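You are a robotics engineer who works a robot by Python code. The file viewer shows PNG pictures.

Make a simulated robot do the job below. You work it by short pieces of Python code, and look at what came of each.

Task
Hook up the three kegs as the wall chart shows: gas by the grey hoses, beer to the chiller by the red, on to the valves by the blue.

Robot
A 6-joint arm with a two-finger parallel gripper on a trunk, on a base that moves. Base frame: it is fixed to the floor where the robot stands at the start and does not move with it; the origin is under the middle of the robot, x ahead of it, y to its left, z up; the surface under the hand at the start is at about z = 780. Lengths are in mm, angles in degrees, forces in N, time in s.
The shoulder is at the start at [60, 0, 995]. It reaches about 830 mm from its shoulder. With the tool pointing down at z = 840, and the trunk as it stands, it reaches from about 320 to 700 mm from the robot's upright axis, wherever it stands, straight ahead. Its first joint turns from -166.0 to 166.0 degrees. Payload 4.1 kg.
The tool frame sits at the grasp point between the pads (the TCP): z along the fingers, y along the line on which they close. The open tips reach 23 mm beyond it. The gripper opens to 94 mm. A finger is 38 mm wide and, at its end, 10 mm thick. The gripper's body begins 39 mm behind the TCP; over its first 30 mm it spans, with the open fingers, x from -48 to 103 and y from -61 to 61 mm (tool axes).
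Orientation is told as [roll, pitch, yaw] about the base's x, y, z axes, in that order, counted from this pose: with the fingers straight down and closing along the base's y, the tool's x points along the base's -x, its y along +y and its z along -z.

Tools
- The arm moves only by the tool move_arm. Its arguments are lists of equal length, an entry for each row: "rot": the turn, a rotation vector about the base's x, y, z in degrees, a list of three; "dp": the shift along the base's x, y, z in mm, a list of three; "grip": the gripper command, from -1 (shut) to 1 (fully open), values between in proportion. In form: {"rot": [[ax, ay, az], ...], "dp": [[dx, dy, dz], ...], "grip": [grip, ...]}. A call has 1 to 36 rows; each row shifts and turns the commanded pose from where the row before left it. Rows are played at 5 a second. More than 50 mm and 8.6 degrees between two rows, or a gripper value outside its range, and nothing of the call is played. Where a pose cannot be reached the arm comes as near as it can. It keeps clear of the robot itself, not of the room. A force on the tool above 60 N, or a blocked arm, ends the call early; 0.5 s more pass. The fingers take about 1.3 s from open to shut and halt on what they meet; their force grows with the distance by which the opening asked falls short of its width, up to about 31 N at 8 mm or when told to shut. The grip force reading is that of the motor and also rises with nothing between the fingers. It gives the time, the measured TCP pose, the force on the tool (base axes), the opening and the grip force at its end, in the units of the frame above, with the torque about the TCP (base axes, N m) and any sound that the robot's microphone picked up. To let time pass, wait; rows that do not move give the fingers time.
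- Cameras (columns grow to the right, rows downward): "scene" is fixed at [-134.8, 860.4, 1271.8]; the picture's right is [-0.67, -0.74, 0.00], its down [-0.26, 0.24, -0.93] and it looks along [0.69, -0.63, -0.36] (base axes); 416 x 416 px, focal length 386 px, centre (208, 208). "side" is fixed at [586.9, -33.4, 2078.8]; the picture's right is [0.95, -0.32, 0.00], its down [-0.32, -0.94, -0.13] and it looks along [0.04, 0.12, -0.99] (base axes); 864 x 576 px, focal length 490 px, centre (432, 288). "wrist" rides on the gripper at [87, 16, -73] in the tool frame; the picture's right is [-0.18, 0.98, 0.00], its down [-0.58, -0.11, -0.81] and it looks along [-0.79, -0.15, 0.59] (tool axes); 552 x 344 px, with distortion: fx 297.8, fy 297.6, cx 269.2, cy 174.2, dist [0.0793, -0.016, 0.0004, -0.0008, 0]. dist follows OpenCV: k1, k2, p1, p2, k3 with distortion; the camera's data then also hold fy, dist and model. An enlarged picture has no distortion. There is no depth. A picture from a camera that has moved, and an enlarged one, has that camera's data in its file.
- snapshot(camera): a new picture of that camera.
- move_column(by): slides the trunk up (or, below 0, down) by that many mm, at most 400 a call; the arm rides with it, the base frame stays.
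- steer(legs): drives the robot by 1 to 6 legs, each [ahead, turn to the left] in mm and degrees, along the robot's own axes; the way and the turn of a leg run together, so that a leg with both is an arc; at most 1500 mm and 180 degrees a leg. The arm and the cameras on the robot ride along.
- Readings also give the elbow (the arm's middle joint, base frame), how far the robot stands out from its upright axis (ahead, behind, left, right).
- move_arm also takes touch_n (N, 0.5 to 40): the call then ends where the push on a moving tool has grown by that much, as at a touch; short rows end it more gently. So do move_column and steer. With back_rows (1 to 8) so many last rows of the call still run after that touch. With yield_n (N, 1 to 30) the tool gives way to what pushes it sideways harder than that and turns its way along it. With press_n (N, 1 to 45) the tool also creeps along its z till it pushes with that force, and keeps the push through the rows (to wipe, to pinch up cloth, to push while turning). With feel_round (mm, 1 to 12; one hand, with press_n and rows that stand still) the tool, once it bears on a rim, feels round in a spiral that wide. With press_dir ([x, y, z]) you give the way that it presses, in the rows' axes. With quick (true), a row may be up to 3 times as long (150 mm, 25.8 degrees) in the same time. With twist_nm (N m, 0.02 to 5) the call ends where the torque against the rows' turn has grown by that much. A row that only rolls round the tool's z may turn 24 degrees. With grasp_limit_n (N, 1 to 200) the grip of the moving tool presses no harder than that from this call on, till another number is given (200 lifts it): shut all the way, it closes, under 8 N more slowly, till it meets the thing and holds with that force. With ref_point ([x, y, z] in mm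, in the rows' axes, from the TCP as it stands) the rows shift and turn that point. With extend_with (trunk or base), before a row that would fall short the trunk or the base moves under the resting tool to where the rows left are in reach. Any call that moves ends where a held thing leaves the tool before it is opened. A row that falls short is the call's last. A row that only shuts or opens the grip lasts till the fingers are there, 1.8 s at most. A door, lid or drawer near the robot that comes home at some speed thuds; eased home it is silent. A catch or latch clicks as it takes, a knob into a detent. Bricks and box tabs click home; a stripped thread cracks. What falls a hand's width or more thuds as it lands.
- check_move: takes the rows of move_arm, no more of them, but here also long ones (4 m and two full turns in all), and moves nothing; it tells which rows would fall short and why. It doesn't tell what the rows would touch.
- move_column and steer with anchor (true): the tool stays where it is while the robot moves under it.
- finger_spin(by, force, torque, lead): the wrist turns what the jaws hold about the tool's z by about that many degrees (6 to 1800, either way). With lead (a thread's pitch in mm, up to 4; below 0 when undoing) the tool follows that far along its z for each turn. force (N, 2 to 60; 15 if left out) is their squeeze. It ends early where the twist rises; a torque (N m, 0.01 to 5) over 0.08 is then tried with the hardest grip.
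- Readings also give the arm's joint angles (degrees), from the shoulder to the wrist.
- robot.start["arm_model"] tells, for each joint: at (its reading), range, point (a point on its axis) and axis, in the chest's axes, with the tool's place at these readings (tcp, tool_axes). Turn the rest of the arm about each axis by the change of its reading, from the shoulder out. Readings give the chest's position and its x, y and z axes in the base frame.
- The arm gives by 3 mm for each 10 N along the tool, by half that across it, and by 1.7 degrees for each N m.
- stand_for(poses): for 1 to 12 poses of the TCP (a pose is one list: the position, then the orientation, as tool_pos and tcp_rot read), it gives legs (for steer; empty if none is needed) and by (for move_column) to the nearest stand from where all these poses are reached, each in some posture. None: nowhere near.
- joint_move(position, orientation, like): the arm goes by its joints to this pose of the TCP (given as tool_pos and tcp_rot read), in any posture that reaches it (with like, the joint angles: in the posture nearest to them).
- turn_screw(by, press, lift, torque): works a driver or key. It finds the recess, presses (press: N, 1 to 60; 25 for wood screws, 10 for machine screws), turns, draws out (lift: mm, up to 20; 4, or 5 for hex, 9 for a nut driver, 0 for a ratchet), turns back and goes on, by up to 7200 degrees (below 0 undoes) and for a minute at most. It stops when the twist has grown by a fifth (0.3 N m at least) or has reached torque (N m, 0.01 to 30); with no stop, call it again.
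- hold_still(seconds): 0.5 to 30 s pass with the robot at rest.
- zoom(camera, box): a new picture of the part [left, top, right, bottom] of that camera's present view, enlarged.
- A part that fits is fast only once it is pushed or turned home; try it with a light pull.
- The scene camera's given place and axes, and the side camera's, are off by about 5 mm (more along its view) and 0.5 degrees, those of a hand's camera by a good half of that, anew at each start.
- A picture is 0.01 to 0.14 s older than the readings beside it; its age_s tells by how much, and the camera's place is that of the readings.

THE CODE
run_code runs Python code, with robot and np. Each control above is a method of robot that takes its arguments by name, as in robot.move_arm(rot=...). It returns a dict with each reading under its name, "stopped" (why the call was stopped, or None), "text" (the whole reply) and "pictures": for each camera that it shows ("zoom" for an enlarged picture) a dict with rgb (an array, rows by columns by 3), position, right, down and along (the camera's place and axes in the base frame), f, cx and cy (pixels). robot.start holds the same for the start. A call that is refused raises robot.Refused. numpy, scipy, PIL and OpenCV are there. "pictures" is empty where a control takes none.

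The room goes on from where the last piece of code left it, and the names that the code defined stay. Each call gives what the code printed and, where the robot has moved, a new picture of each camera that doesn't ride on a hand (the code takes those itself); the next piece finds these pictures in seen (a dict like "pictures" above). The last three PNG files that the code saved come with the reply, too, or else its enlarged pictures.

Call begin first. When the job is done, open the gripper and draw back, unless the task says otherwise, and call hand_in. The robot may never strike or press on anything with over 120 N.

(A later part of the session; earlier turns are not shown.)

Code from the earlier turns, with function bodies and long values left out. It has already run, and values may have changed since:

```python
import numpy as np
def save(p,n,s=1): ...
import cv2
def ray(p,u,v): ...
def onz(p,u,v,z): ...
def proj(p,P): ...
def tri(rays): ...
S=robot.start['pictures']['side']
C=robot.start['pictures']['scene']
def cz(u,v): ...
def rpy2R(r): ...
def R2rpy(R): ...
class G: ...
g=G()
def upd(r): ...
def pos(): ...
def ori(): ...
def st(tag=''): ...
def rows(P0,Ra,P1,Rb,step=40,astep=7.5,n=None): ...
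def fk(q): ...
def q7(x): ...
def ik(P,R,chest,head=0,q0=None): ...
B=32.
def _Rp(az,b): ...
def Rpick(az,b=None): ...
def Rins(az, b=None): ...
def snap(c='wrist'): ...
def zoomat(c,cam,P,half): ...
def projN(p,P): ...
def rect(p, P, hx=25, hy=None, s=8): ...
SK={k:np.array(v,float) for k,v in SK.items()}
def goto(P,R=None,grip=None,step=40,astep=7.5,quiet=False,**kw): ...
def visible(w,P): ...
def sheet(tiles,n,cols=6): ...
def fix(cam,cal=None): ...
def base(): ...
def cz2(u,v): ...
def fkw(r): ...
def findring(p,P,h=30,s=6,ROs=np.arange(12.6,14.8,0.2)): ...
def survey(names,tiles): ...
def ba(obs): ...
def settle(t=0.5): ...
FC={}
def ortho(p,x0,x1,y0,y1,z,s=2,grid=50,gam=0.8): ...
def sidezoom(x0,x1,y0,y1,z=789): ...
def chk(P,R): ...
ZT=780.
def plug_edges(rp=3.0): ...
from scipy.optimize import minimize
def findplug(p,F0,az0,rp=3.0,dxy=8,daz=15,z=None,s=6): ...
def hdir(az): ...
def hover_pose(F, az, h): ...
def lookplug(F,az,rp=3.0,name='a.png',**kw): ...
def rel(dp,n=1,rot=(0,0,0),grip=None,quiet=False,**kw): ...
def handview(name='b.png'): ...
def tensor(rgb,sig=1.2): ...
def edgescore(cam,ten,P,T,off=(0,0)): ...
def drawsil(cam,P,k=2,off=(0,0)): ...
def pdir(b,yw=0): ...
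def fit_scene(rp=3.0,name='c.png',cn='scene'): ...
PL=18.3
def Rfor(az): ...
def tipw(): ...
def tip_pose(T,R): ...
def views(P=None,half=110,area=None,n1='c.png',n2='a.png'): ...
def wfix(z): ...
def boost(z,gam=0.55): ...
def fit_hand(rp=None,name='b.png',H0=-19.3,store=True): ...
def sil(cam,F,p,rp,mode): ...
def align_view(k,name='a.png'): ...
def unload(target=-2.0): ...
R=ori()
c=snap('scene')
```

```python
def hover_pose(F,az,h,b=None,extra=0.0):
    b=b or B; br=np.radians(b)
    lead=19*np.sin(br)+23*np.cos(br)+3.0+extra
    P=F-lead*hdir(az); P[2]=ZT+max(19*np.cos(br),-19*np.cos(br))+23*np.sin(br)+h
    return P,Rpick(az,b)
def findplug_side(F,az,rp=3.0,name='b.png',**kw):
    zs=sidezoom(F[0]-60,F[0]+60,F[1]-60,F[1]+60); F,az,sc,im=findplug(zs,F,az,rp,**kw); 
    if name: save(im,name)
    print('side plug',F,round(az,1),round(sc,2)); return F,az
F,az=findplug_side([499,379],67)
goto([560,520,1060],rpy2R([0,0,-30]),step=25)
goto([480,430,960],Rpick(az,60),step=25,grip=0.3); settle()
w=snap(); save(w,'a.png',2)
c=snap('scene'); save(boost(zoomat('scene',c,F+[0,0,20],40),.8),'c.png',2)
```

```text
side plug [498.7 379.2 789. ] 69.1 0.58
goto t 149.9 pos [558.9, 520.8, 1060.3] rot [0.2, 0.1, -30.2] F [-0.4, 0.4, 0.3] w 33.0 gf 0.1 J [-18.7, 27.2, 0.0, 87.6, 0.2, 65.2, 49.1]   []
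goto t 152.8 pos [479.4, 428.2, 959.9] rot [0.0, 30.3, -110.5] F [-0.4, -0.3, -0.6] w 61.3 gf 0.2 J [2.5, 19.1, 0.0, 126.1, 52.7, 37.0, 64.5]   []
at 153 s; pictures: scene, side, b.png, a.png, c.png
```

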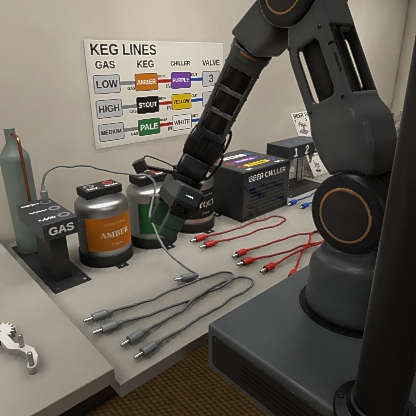

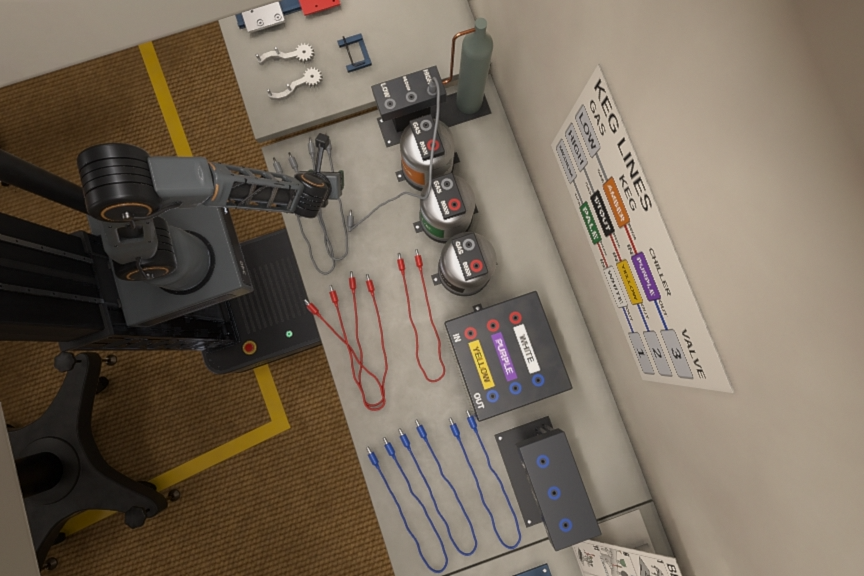

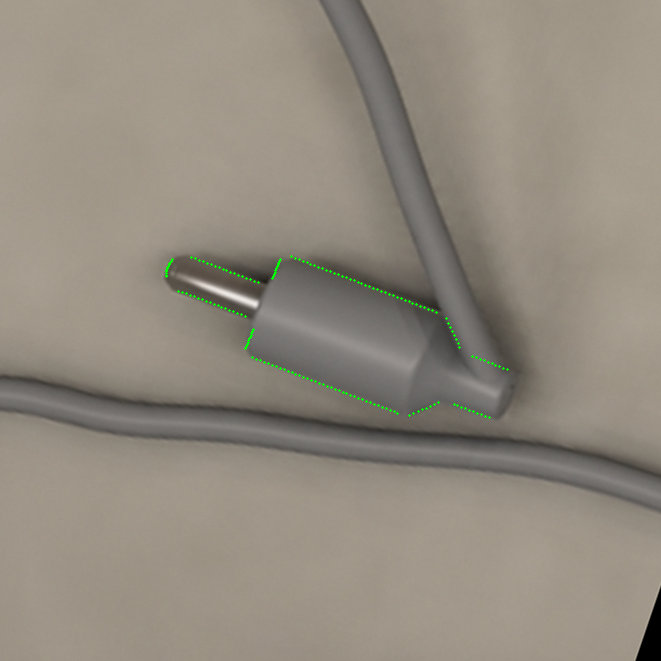

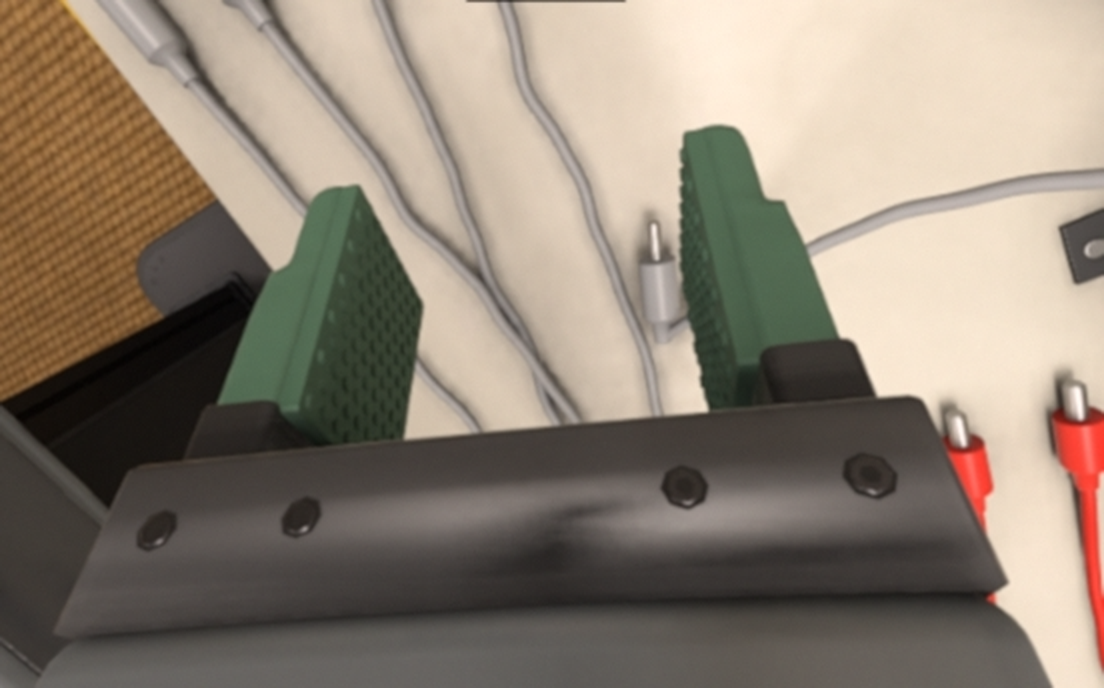

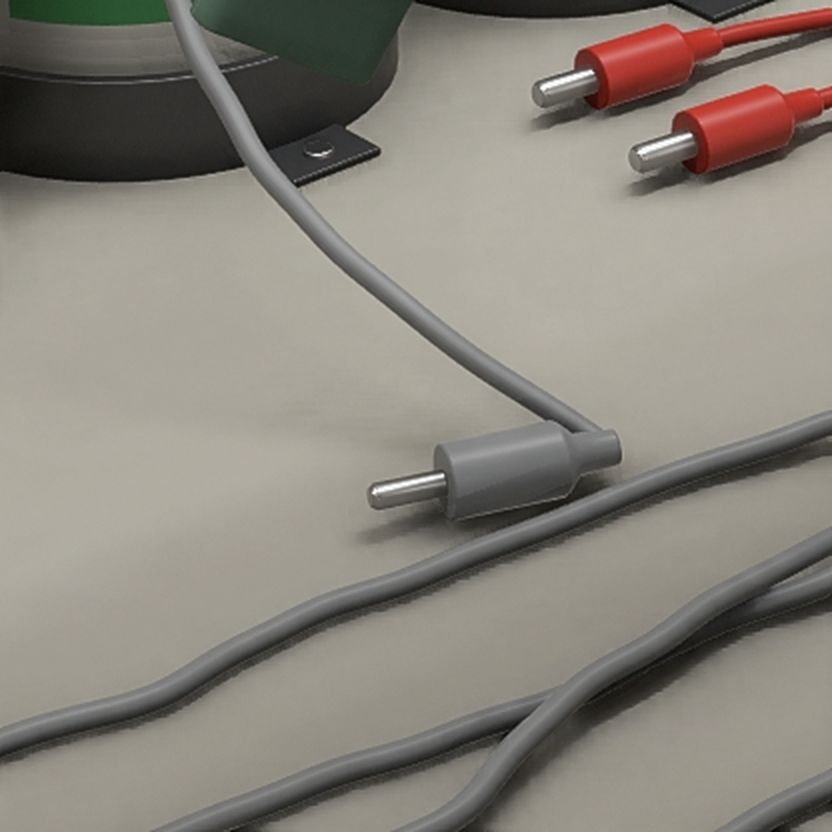

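```python
def topdown(F,az,ahead,h):
    P=F+ahead*hdir(az); P[2]=ZT+23+h; return P,Rpick(az,90)
def grip_for(w): return w/47.0-1
goto(*topdown(F,az,6,60),step=20,grip=grip_for(30)); settle(1.0)
goto(*topdown(F,az,6,25),step=12); settle()
w=snap(); save(w,'a.png',2)
F2,az2=lookplug(F,az,name='b.png')
```

```text
goto t 154.9 pos [502.8, 388.0, 863.5] rot [0.5, -0.5, -111.0] F [0.0, -0.2, -0.1] w 30.3 gf 0.0 J [-3.8, 36.4, 0.0, 113.8, -1.2, 29.5, 116.2]   []
goto t 156.9 pos [500.5, 382.2, 828.3] rot [-0.2, -0.1, -111.0] F [0.3, -0.1, 0.5] w 30.3 gf 0.1 J [-3.1, 41.9, 0.0, 112.8, -0.1, 25.6, 114.4]   []
plug [496.3 374.  789. ] 69.1 0.56
at 157 s; pictures: scene, side, a.png, b.png
```

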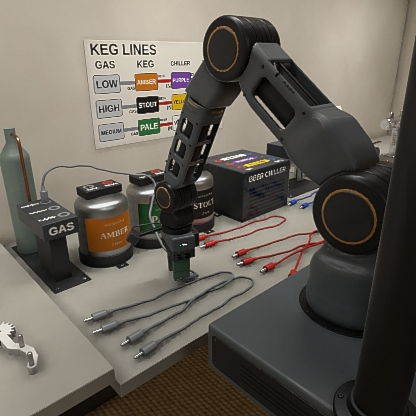

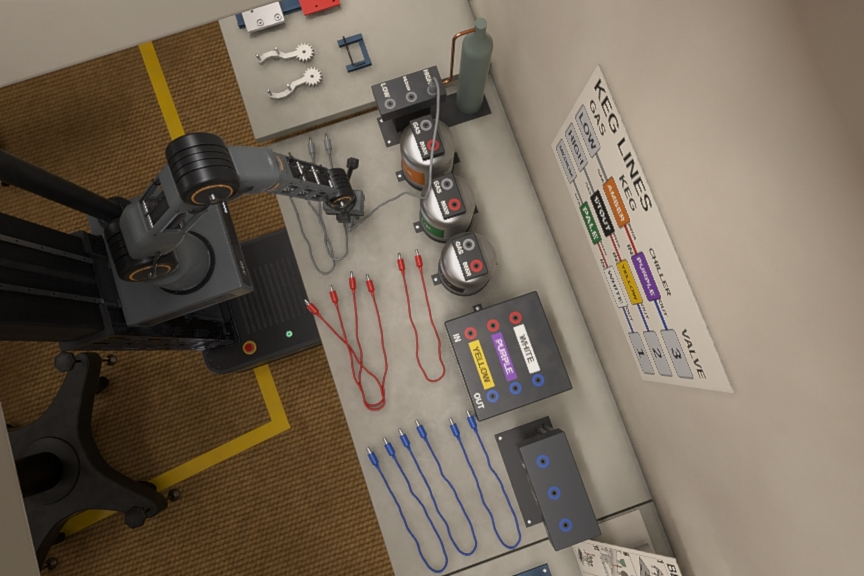

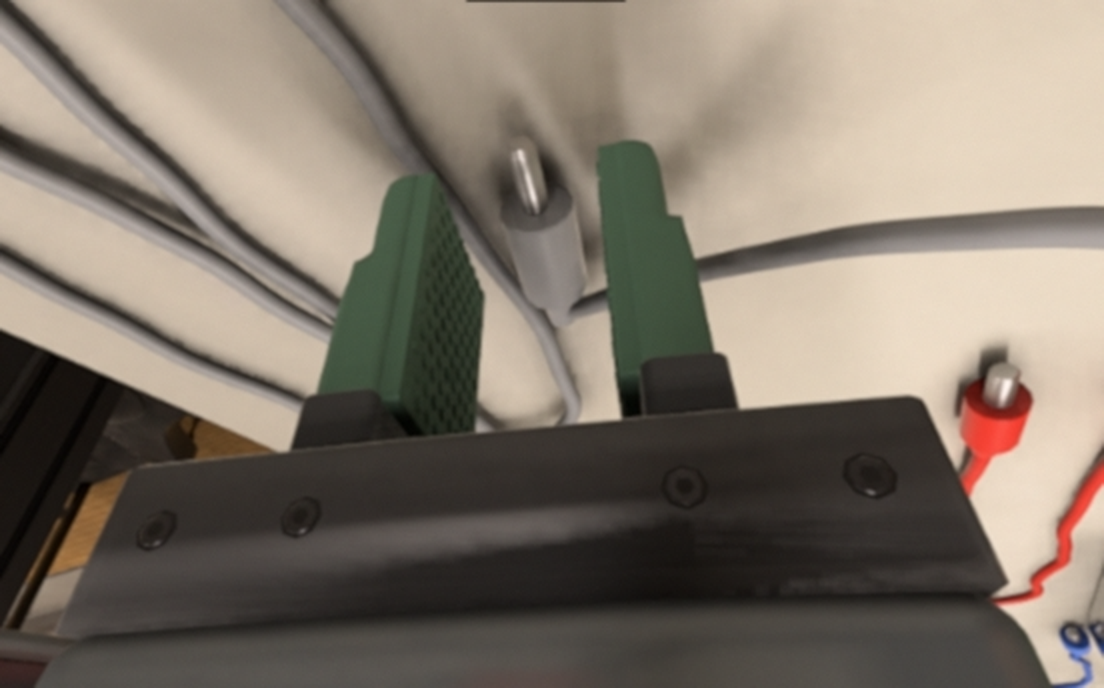

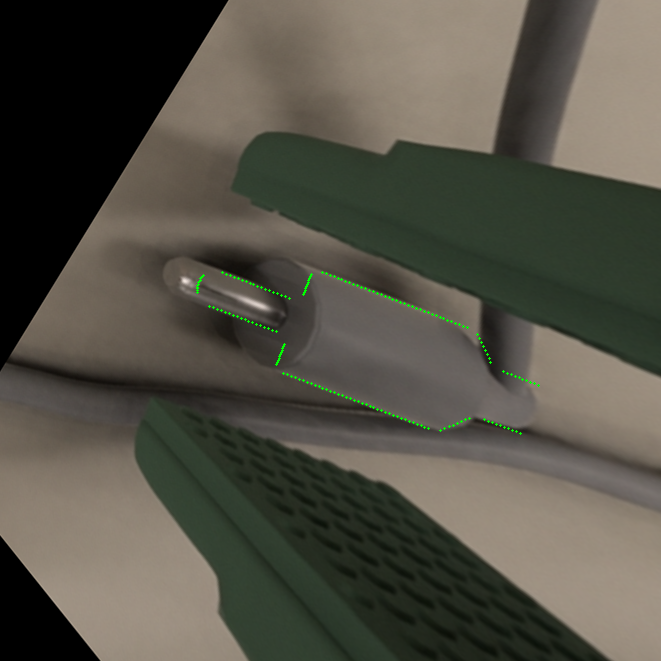

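```python
goto(*topdown(F,az,5,6),step=5,touch_n=3); settle()
rel([0,0,0],grip=-1); settle(); st()
rel([0,0,25],n=3)
Fn=np.array([525,335,789.]);azn=185
goto(*topdown(Fn,azn,5,30),step=10,astep=6); settle()
goto(*topdown(Fn,azn,5,6.0),step=5); settle(); st()
w=snap(); save(w,'a.png',2)
```

```text
goto t 159.0 pos [500.0, 386.4, 808.3] rot [0.0, 0.2, -111.1] F [0.5, -0.6, 1.8] w 30.3 gf 0.1 J [-3.2, 44.7, 0.0, 112.1, 0.8, 23.1, 113.8] STOP stopped in row 4: the force on the tool changed by as much as was asked; the commanded pose now lies on the row's line, as far along as the tool got []
rel t 160.6 pos [499.8, 386.5, 808.4] rot [0.0, 0.2, -111.1] F [-0.1, 0.3, -0.2] w 16.8 gf 31.2 J [-3.2, 44.7, 0.0, 112.2, 0.8, 23.1, 113.8]   []
 t 161.1 pos [499.9, 386.5, 808.4] rot [0.0, 0.2, -111.1] F [-1.2, 0.1, 0.2] w 16.8 gf 30.6 J [-3.2, 44.7, 0.0, 112.2, 0.8, 23.1, 113.8]   []
rel t 162.0 pos [499.6, 382.9, 834.7] rot [0.0, 0.2, -111.1] F [-0.9, -0.5, -0.4] w 16.8 gf 30.9 J [-3.1, 40.6, 0.0, 113.5, 0.7, 25.8, 113.8]   []
goto t 166.5 pos [519.2, 337.0, 832.9] rot [0.0, 0.0, 5.0] F [0.4, 0.9, -0.5] w 16.8 gf 30.5 J [3.3, 43.0, 0.0, 108.7, 0.0, 28.2, -8.0]   []
goto t 168.3 pos [520.7, 333.9, 809.1] rot [0.0, -0.1, 4.9] F [0.4, -0.4, 1.3] w 16.8 gf 31.0 J [3.7, 46.6, 0.0, 107.5, 0.1, 25.8, -8.4]   []
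 t 168.8 pos [520.8, 333.8, 809.1] rot [0.0, -0.1, 4.9] F [-0.5, 1.2, 1.9] w 16.8 gf 30.9 J [3.7, 46.6, 0.0, 107.5, 0.0, 25.8, -8.3]   []
at 169 s; pictures: scene, side, a.png
```

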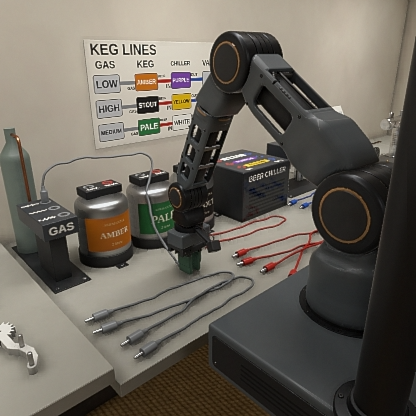

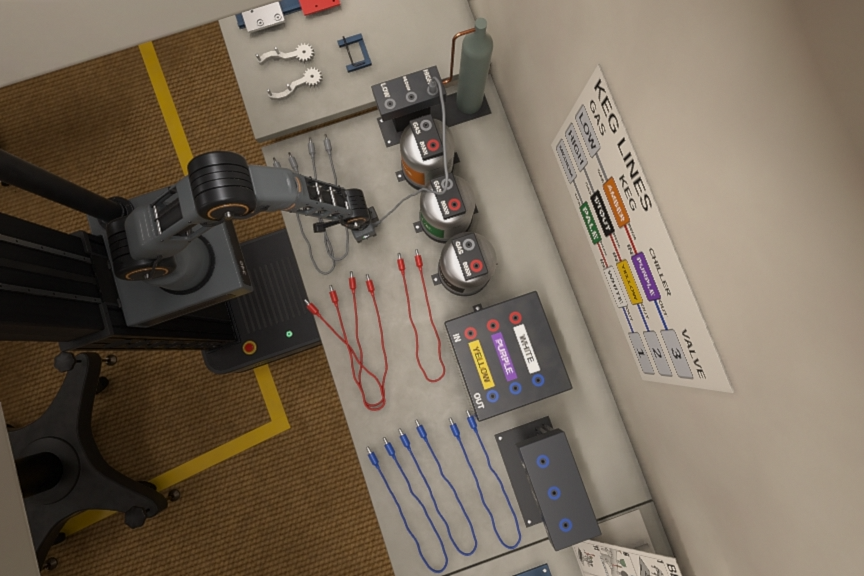

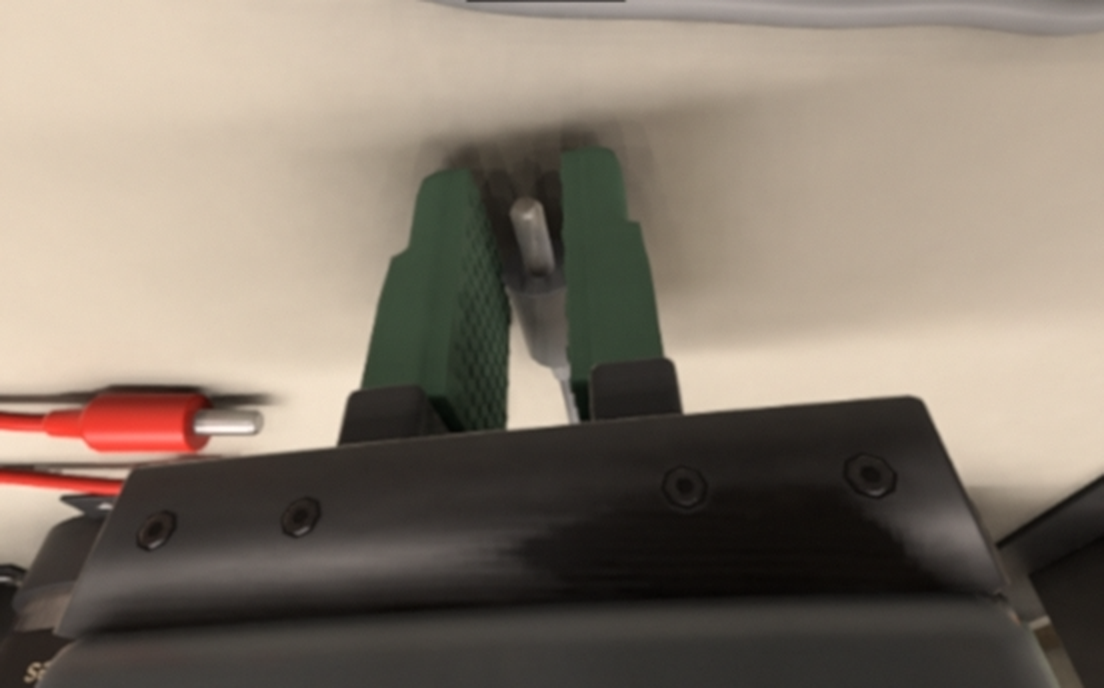

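```python
rel([0,0,0],grip=grip_for(26)); settle(0.8)
rel([0,0,45],n=4); settle()
F,az=findplug_side(Fn,azn,dxy=12)
w=snap(); save(w,'a.png',2)
ch=np.array(g.r['chest position'])
for b in (70,78,85):
    for a in (0,-25,20):
        R=Rins(a,b); print(b,a,ik(SK['Sg']+[-17,0,26],R,ch,q0=[20,30,0,90,60,30,-60]))
```

```text
rel t 169.5 pos [520.7, 333.9, 808.9] rot [0.0, 0.0, 4.9] F [0.2, 1.0, 0.0] w 25.8 gf 0.1 J [3.7, 46.6, 0.0, 107.5, 0.0, 25.8, -8.3]   []
rel t 171.6 pos [518.9, 335.2, 852.9] rot [0.0, -0.1, 4.9] F [0.4, 0.2, 0.3] w 25.8 gf 0.1 J [3.6, 39.7, 0.0, 109.6, 0.0, 30.6, -8.2]   []
side plug [516.4 323.5 789. ] 185.9 0.38
70 0 (array([  22.1,   45.3,    0. ,   89.5,  136.4,   30.9, -148.7]), 2.460894213624873e-12)
70 -25 (array([ 14.1,  44.3,   0. ,  91.5,  22.8, -27.4, -16.7]), 2.8923987771673226e-13)
70 20 (array([  27.3,   50.4,    0. ,   79.7,  102.2,   44.9, -127.3]), 1.7202385616590918e-13)
78 0 (array([  22.4,   47.3,    0. ,   90.9,  145.1,   40.8, -157.1]), 1.201321720988839e-13)
78 -25 (array([ 13.9,  46.3,   0. ,  92.9,  17.7, -38.4, -11.7]), 4.3282080953587237e-13)
78 20 (array([  27.8,   52.4,    0. ,   80.7,  112.3,   51.6, -136.3]), 3.42110728577033e-13)
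85 0 (array([  22.6,   49.7,    0. ,   91.1,  149.8,   49.5, -161.4]), 2.8010494933721615e-13)
85 -25 (array([ 13.8,  48.7,   0. ,  93.2,  15.1, -47.8,  -9.3]), 6.452438088597601e-13)
85 20 (array([  28.1,   54.7,    0. ,   80.7,  119.1,   58. , -142. ]), 2.5200458498951675e-13)
at 172 s; pictures: scene, side, b.png, a.png
```

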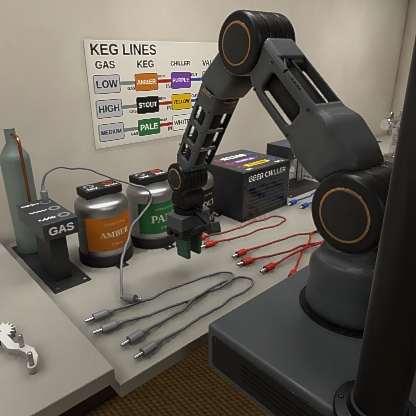

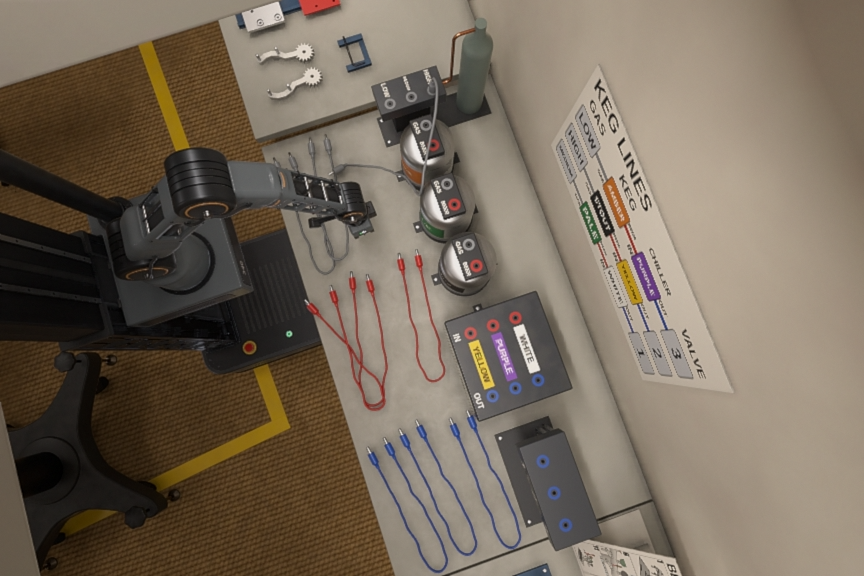

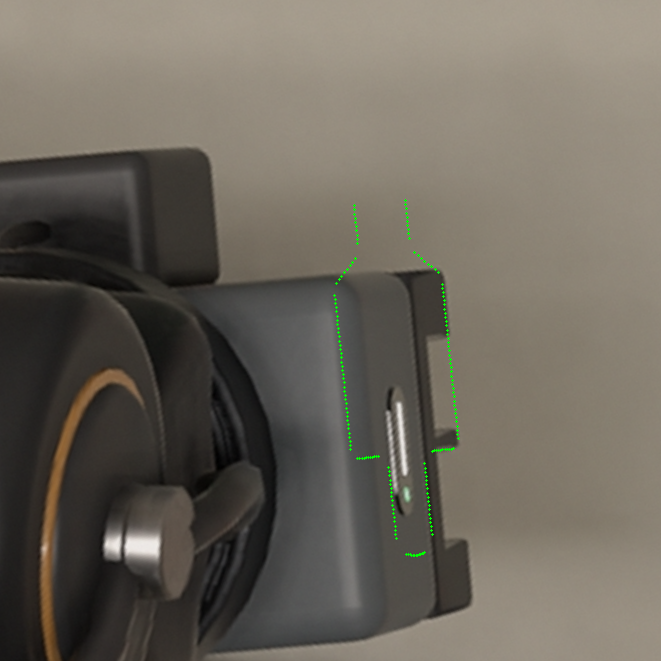

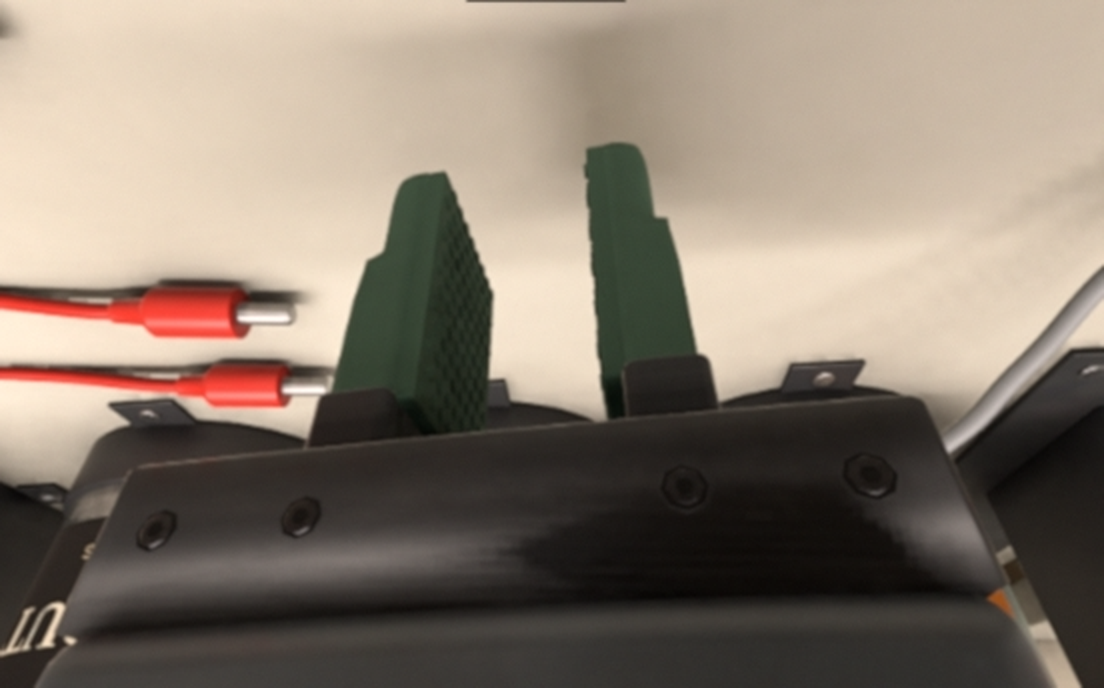

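```python
goto([480,300,960],step=20); settle(1.0)
save(ortho(sidezoom(440,640,440,640),440,640,440,640,789,s=5,grid=20),'a.png')
c=snap('scene'); save(boost(zoomat('scene',c,[520,520,810],45),.8),'c.png',2)
```

```text
goto t 173.8 pos [480.2, 299.5, 959.2] rot [0.0, -0.1, 4.9] F [-0.2, -0.7, -0.6] w 25.8 gf 0.0 J [9.1, 20.7, 0.0, 117.8, 0.1, 41.4, -13.7]   []
at 175 s; pictures: scene, side, a.png, c.png
```

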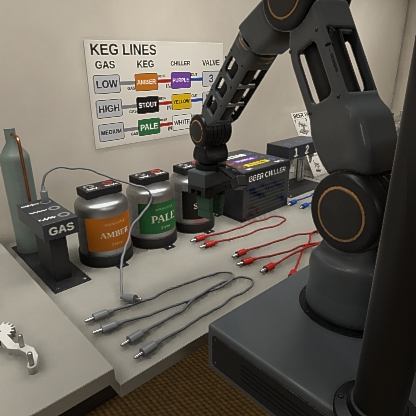

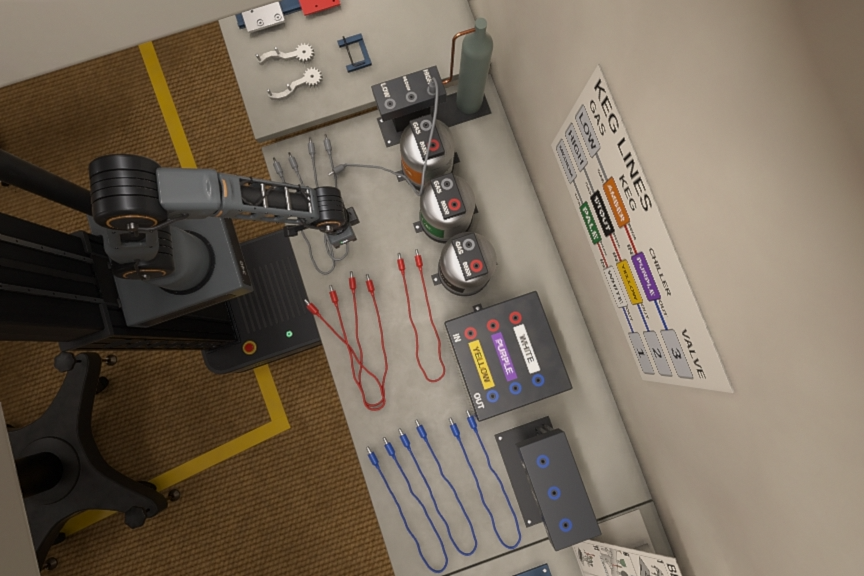

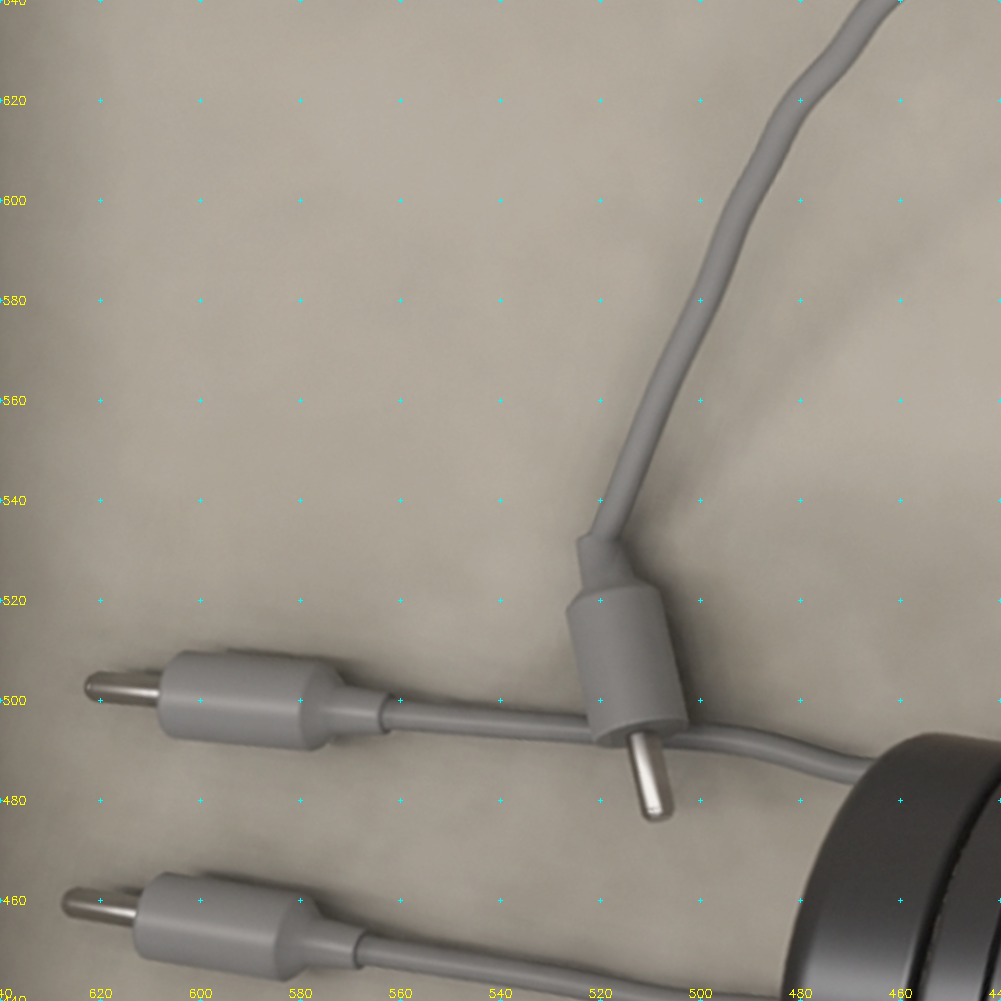

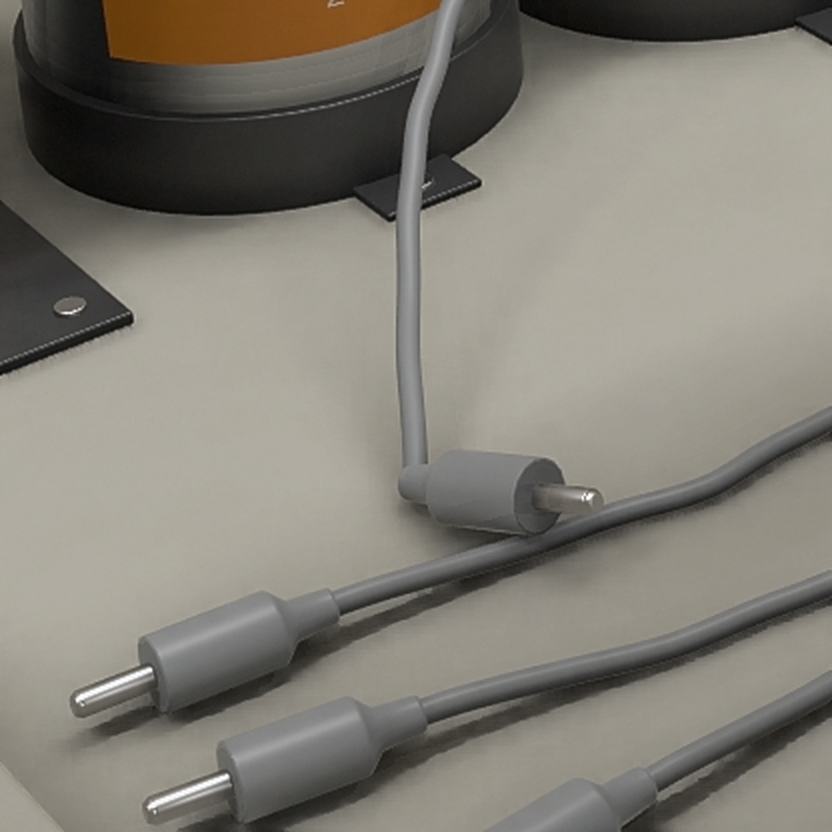

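```python
def sil3(cam,F,p,rp):
    v=cam['position']-F; n=np.cross(p,v); n/=np.linalg.norm(n); m=np.cross(n,p)
    P=[];T=[]
    for s_ in np.arange(6,15,0.6):
        for sg in (1,-1): P.append(F+s_*p+sg*rp*n);T.append(p)
    Ct=F+(PL-rp)*p; vv=cam['position']-Ct; vv/=np.linalg.norm(vv); e=np.cross(vv,n); e*=np.sign(e@p)
    for a in np.radians(np.arange(-60,61,7.5)): P.append(Ct+rp*(np.cos(a)*e+np.sin(a)*n));T.append(-np.sin(a)*e+np.cos(a)*n)
    for s_ in np.arange(-26,-1,1.0):
        for sg in (1,-1): P.append(F+s_*p+sg*9*n);T.append(p)
    for a in np.radians(np.r_[np.linspace(-70,-30,8),np.linspace(30,70,8)]): P.append(F-0.3*p+9*(np.cos(a)*m+np.sin(a)*n));T.append(-np.sin(a)*m+np.cos(a)*n)
    for s_ in np.arange(-40,-33,1.0):
        for sg in (1,-1): P.append(F+s_*p+sg*4.4*n);T.append(p)
    return np.array(P),np.array(T)
def pvec(az,el): return np.cos(np.radians(el))*hdir(az)+np.array([0,0,np.sin(np.radians(el))])
def getcam(cn,P):
    if cn=='wrist':
        w=snap(); d=np.linalg.norm(P-w['position']); return boost(wfix(zoomat('wrist',w,P,min(100,max(29,298*42/d)))),.7)
    return boost(fix(zoomat(cn,S if cn=='side' else C,P,48 if cn=='side' else 35),FC[cn]),.8)
def fit3(F,az,el=0,cams=('side','scene'),flat=False,name='b.png',rng=4,daz=6):
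    F=np.array(F,float); zs=[getcam(cn,F-10*hdir(az)) for cn in cams]
    T1=[tensor(z['rgb'],2.5) for z in zs];T2=[tensor(z['rgb'],1.0) for z in zs]
    def cost(x,TT):
        p=pvec(x[3],0 if flat else x[4]); Fq=np.array([x[0],x[1],ZT+9 if flat else x[2]]); c=0
        for z,t in zip(zs,TT):
            P,T=sil3(z,Fq,p,g.rp); c-=edgescore(z,t,P,T)
        return c/len(zs)
    cands=[np.array([F[0]+a,F[1]+b,F[2]+c,az+d,el]) for a in np.arange(-rng,rng+.1,1.33) for b in np.arange(-rng,rng+.1,1.33) for c in ((0,) if flat else (-2,0,2)) for d in (-daz,0,daz)]
    cs=np.array([cost(x,T1) for x in cands]);best=None
    for i in np.argsort(cs)[:3]:
        x=cands[i]
        for TT in (T1,T2):
            r=minimize(cost,x,args=(TT,),method='Nelder-Mead',options=dict(initial_simplex=np.vstack([x,x+np.diag([.6,.6,.6,2,3])]),xatol=.03,fatol=1e-4));x=r.x
        if best is None or r.fun<best[0]: best=(r.fun,x)
    x=best[1]
    if flat: x[2]=ZT+9;x[4]=0
    ims=[]
    for z in zs:
        P,T=sil3(z,x[:3],pvec(x[3],x[4]),g.rp); d=np.linalg.norm(x[:3]-z['position']); k=max(1,int(round(6/(z['f']/d))))
        im=drawsil(z,P,k); u,v=(proj(z,x[:3]-10*pvec(x[3],x[4]))*k).astype(int); h=int(42*z['f']/d*k)
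        im=cv2.copyMakeBorder(im,h,h,h,h,cv2.BORDER_CONSTANT); u=int(np.clip(u,0,im.shape[1]-2*h));v=int(np.clip(v,0,im.shape[0]-2*h)); ims.append(cv2.resize(im[v:v+2*h,u:u+2*h],(500,500)))
    if name: save(np.hstack(ims),name)
    print('fit3',x[:3],'az',round(x[3],1),'el',round(x[4],1),'score',round(-best[0],2)); return x[:3],x[3],x[4]
F,az,el=fit3([494,508,796],191,15)
```

```text
fit3 [493.2 509.2 794.1] az 199.3 el 12.9 score 0.64
at 175 s; pictures: b.png
```

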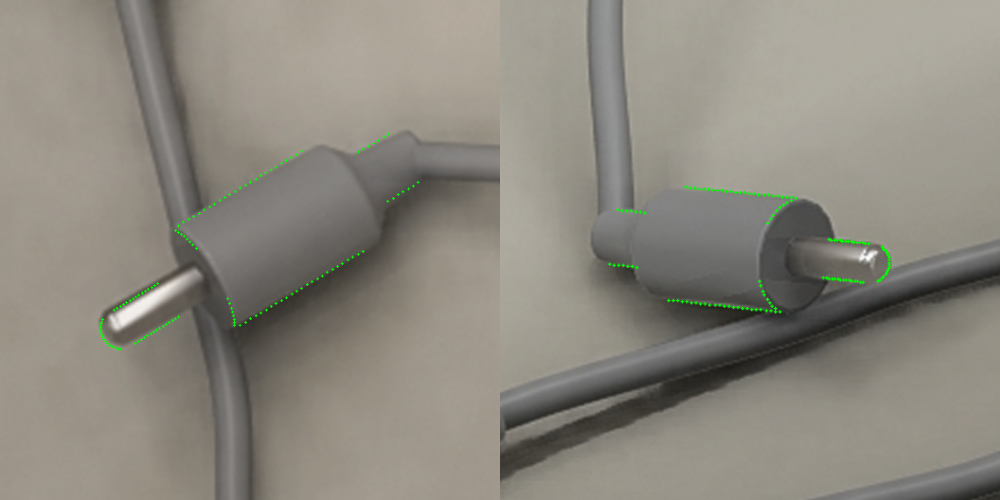

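```python
Cb=F-19*pvec(az,el); a2=189
goto([Cb[0]+10,Cb[1]+1.6,880],Rpick(a2,90),step=20,grip=grip_for(30)); settle()
goto([Cb[0]+10,Cb[1]+1.6,822],Rpick(a2,90),step=12); settle()
w=snap(); save(w,'a.png',2)
goto([Cb[0]+10,Cb[1]+1.6,806],Rpick(a2,90),step=3,touch_n=3); settle(); st()
w=snap(); save(w,'b.png',2)
```

```text
goto t 177.5 pos [521.9, 518.8, 879.2] rot [-0.3, 0.2, 9.0] F [-0.8, 0.0, 0.4] w 29.4 gf 0.0 J [-19.9, 39.8, 0.0, 102.5, -0.3, 38.1, 11.5]   []
goto t 179.5 pos [520.2, 515.3, 823.0] rot [-0.2, 0.1, 9.0] F [0.2, -0.1, 0.0] w 29.4 gf 0.0 J [-19.6, 47.3, 0.0, 101.6, -0.2, 31.4, 11.1]   []
goto t 181.5 pos [520.1, 517.1, 807.0] rot [0.0, -0.1, 8.8] F [0.0, -0.3, 0.2] w 29.4 gf 0.1 J [-19.7, 49.6, 0.0, 100.8, 0.2, 29.4, 10.9]   []
 t 182.0 pos [520.1, 517.0, 807.1] rot [0.0, -0.2, 8.8] F [-1.1, 0.1, 0.3] w 29.4 gf 0.1 J [-19.7, 49.6, 0.0, 100.8, 0.2, 29.4, 10.9]   []
at 182 s; pictures: scene, side, a.png, b.png
```

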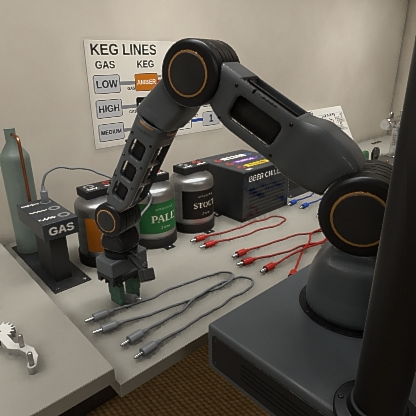

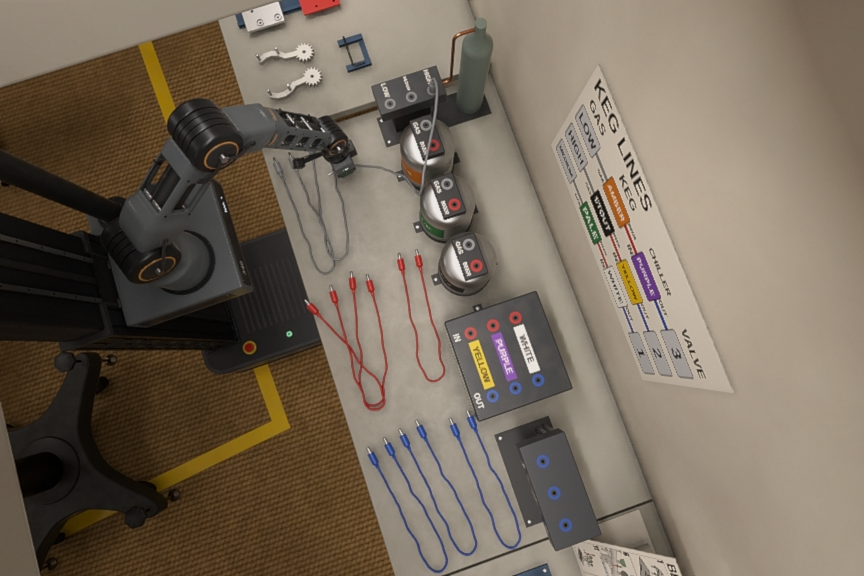

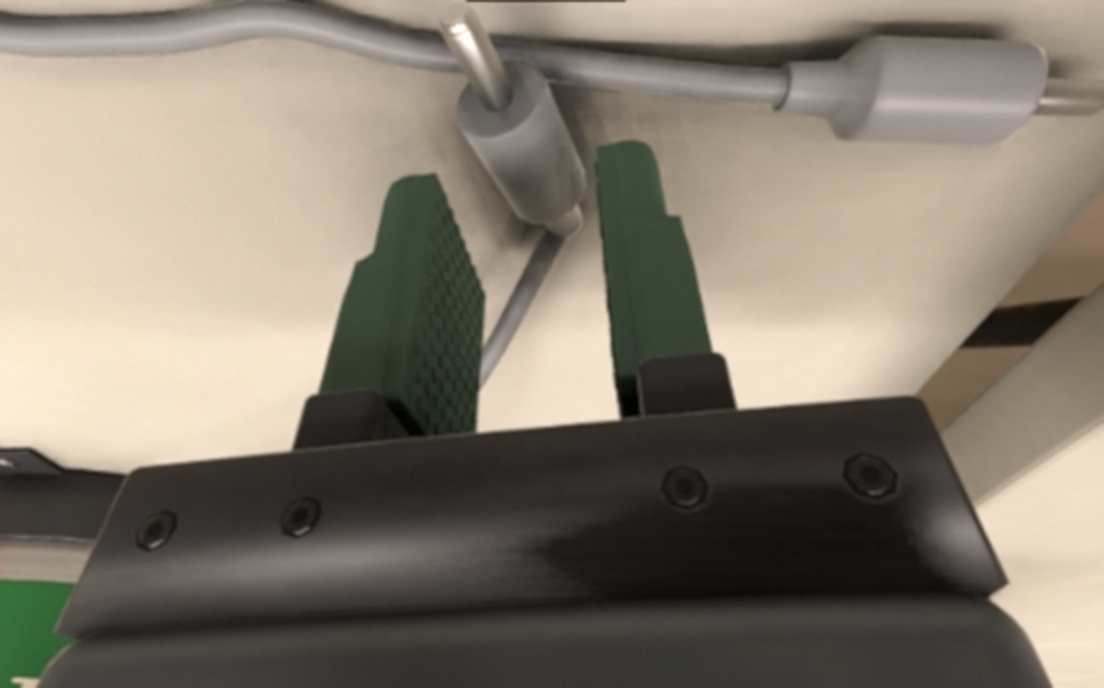

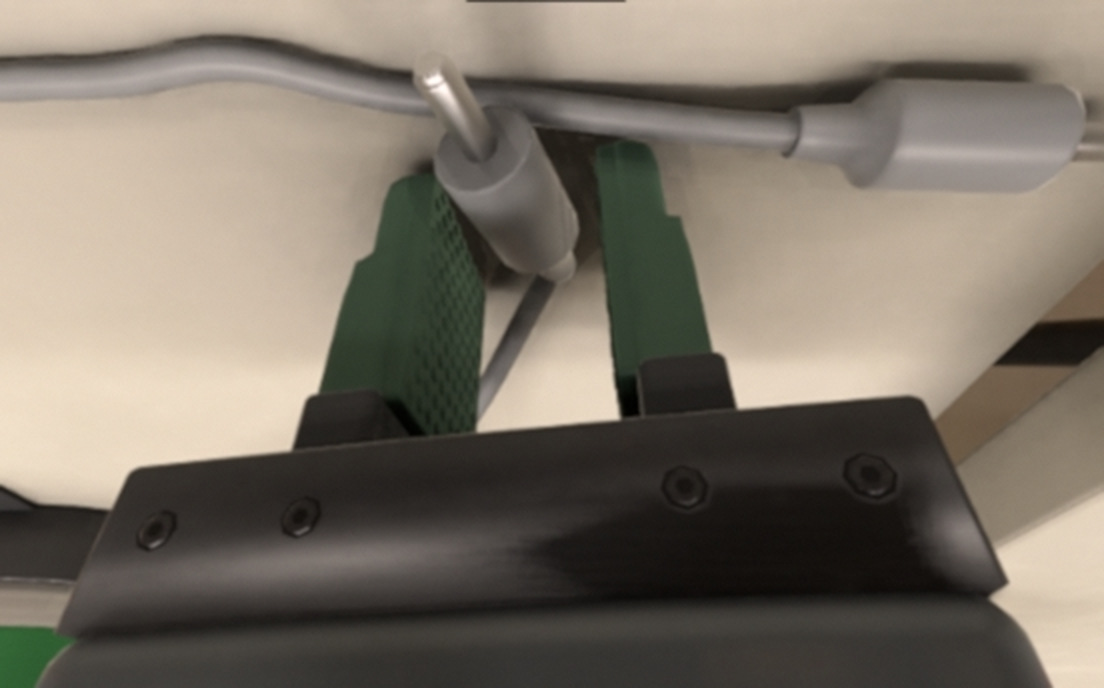

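```python
rel([0,0,0],grip=-1); settle(); st()
rel([0,0,8],n=2); rel([38,0,0],n=4); rel([0,0,-7.5],n=4,touch_n=3)
rel([0,0,0],grip=grip_for(22)); settle(1.0); st()
Fg=pos()+29*hdir(a2); Fg[2]=789
F,az,el=fit3(Fg,a2,0,cams=('wrist','scene'),flat=True,rng=6)
w=snap(); save(w,'a.png',2)
```

```text
rel t 182.8 pos [520.1, 517.4, 806.9] rot [0.3, 0.1, 9.0] F [-0.3, -0.1, -0.7] w 16.6 gf 30.9 J [-19.6, 49.7, 0.0, 100.7, 0.8, 29.6, 10.3]   []
 t 183.3 pos [520.1, 517.4, 806.8] rot [0.3, 0.1, 9.0] F [-0.6, 0.3, 0.6] w 16.6 gf 30.7 J [-19.6, 49.7, 0.0, 100.7, 0.8, 29.6, 10.3]   []
rel t 184.2 pos [521.4, 518.4, 815.1] rot [0.3, 0.1, 9.0] F [-0.3, -0.3, -0.7] w 16.6 gf 31.2 J [-19.6, 48.4, 0.0, 101.3, 0.8, 30.2, 10.3]   []
rel t 185.3 pos [559.1, 515.5, 815.5] rot [0.3, 0.1, 9.0] F [0.9, 0.1, -0.3] w 16.6 gf 31.5 J [-18.0, 52.7, 0.0, 91.8, 0.7, 35.5, 8.8]   []
rel t 186.9 pos [559.9, 516.6, 807.7] rot [0.3, 0.1, 9.0] F [0.5, -0.2, 0.1] w 16.6 gf 31.1 J [-18.0, 53.8, 0.0, 91.4, 0.7, 34.8, 8.8] STOP stopped in row 4: the force on the tool changed by as much as was asked; the commanded pose now lies on the row's line, as far along as the tool got []
rel t 187.6 pos [559.8, 516.7, 807.5] rot [0.3, 0.1, 9.0] F [-0.1, 0.3, -0.5] w 21.8 gf 0.0 J [-18.0, 53.8, 0.0, 91.4, 0.7, 34.8, 8.9]   []
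 t 188.6 pos [559.9, 516.7, 807.6] rot [0.3, 0.1, 9.0] F [0.7, 0.4, 0.6] w 21.8 gf 0.0 J [-18.0, 53.8, 0.0, 91.4, 0.7, 34.8, 8.9]   []
fit3 [537.6 514.2 789. ] az 189.9 el 0.0 score 0.38
at 189 s; pictures: scene, side, b.png, a.png
```

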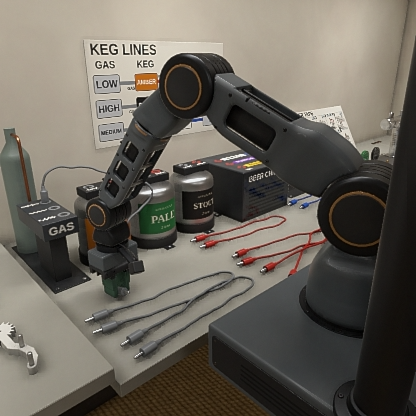

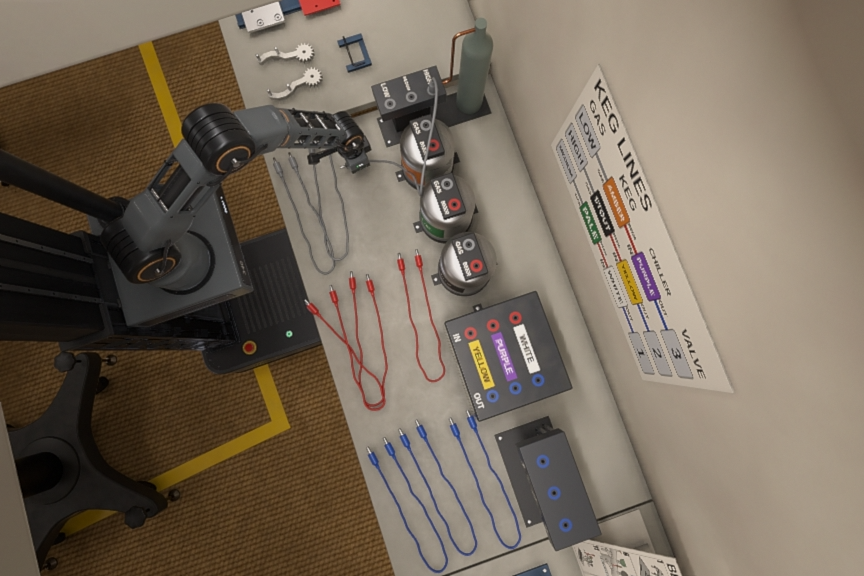

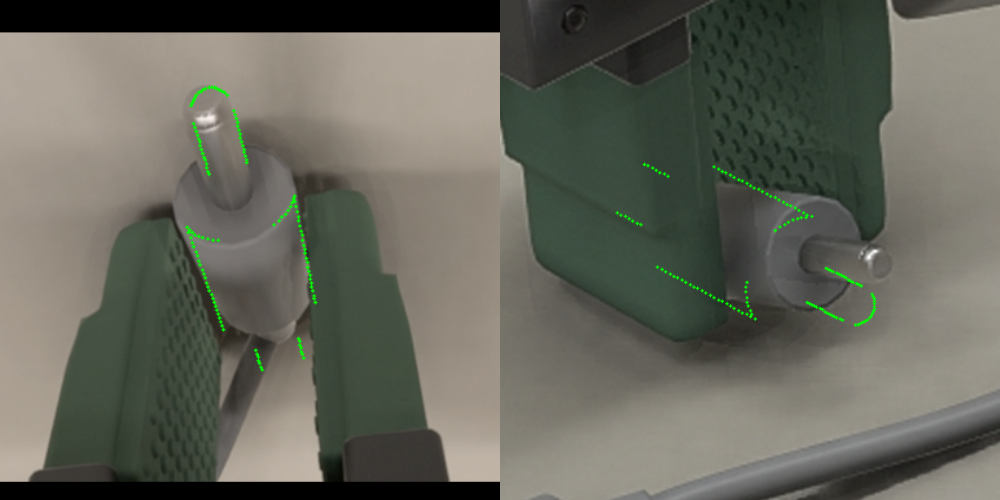

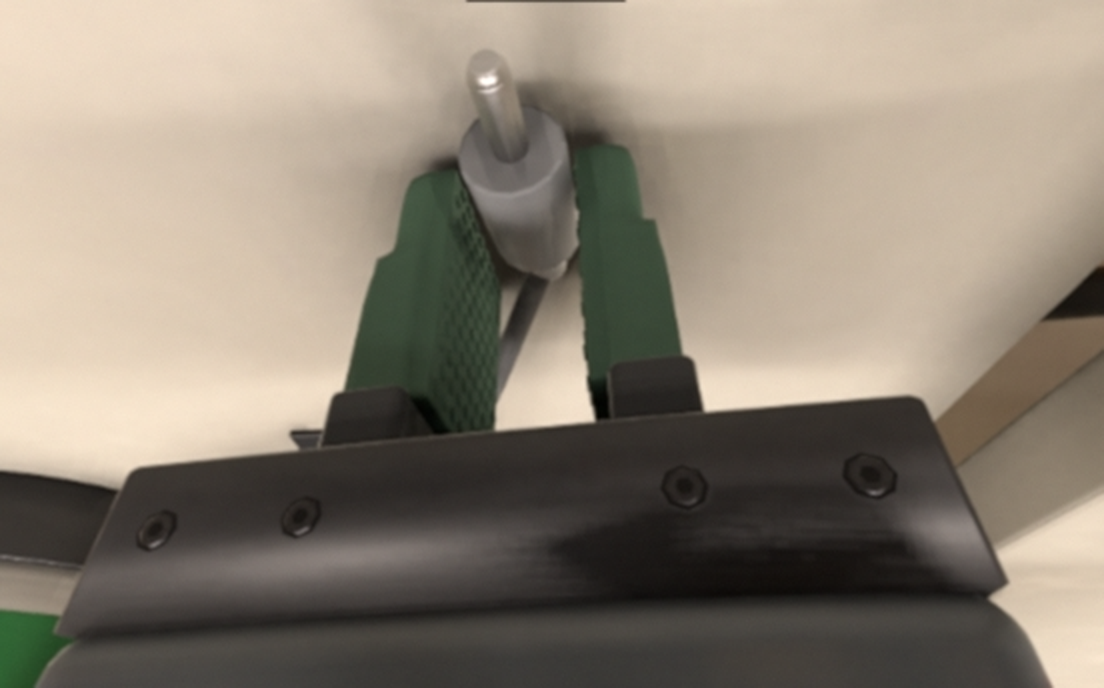

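```python
F,az,el=fit3(Fg+[0,0,6],a2,15,cams=('wrist','scene'),rng=4,name=None)
rel([0,0,0],grip=grip_for(30)); settle(1.5)
F,az,el=fit3(F,az,el,cams=('wrist','scene'),rng=5)
```

```text
fit3 [534.  514.3 794.8] az 187.6 el 18.0 score 0.53
rel t 189.4 pos [559.9, 516.8, 807.4] rot [0.3, 0.1, 9.0] F [0.6, -0.7, -0.1] w 29.5 gf 0.1 J [-18.1, 53.8, 0.0, 91.4, 0.7, 34.8, 8.9]   []
fit3 [530.4 519.  795.9] az 181.9 el 17.2 score 0.55
at 191 s; pictures: scene, side, b.png
```

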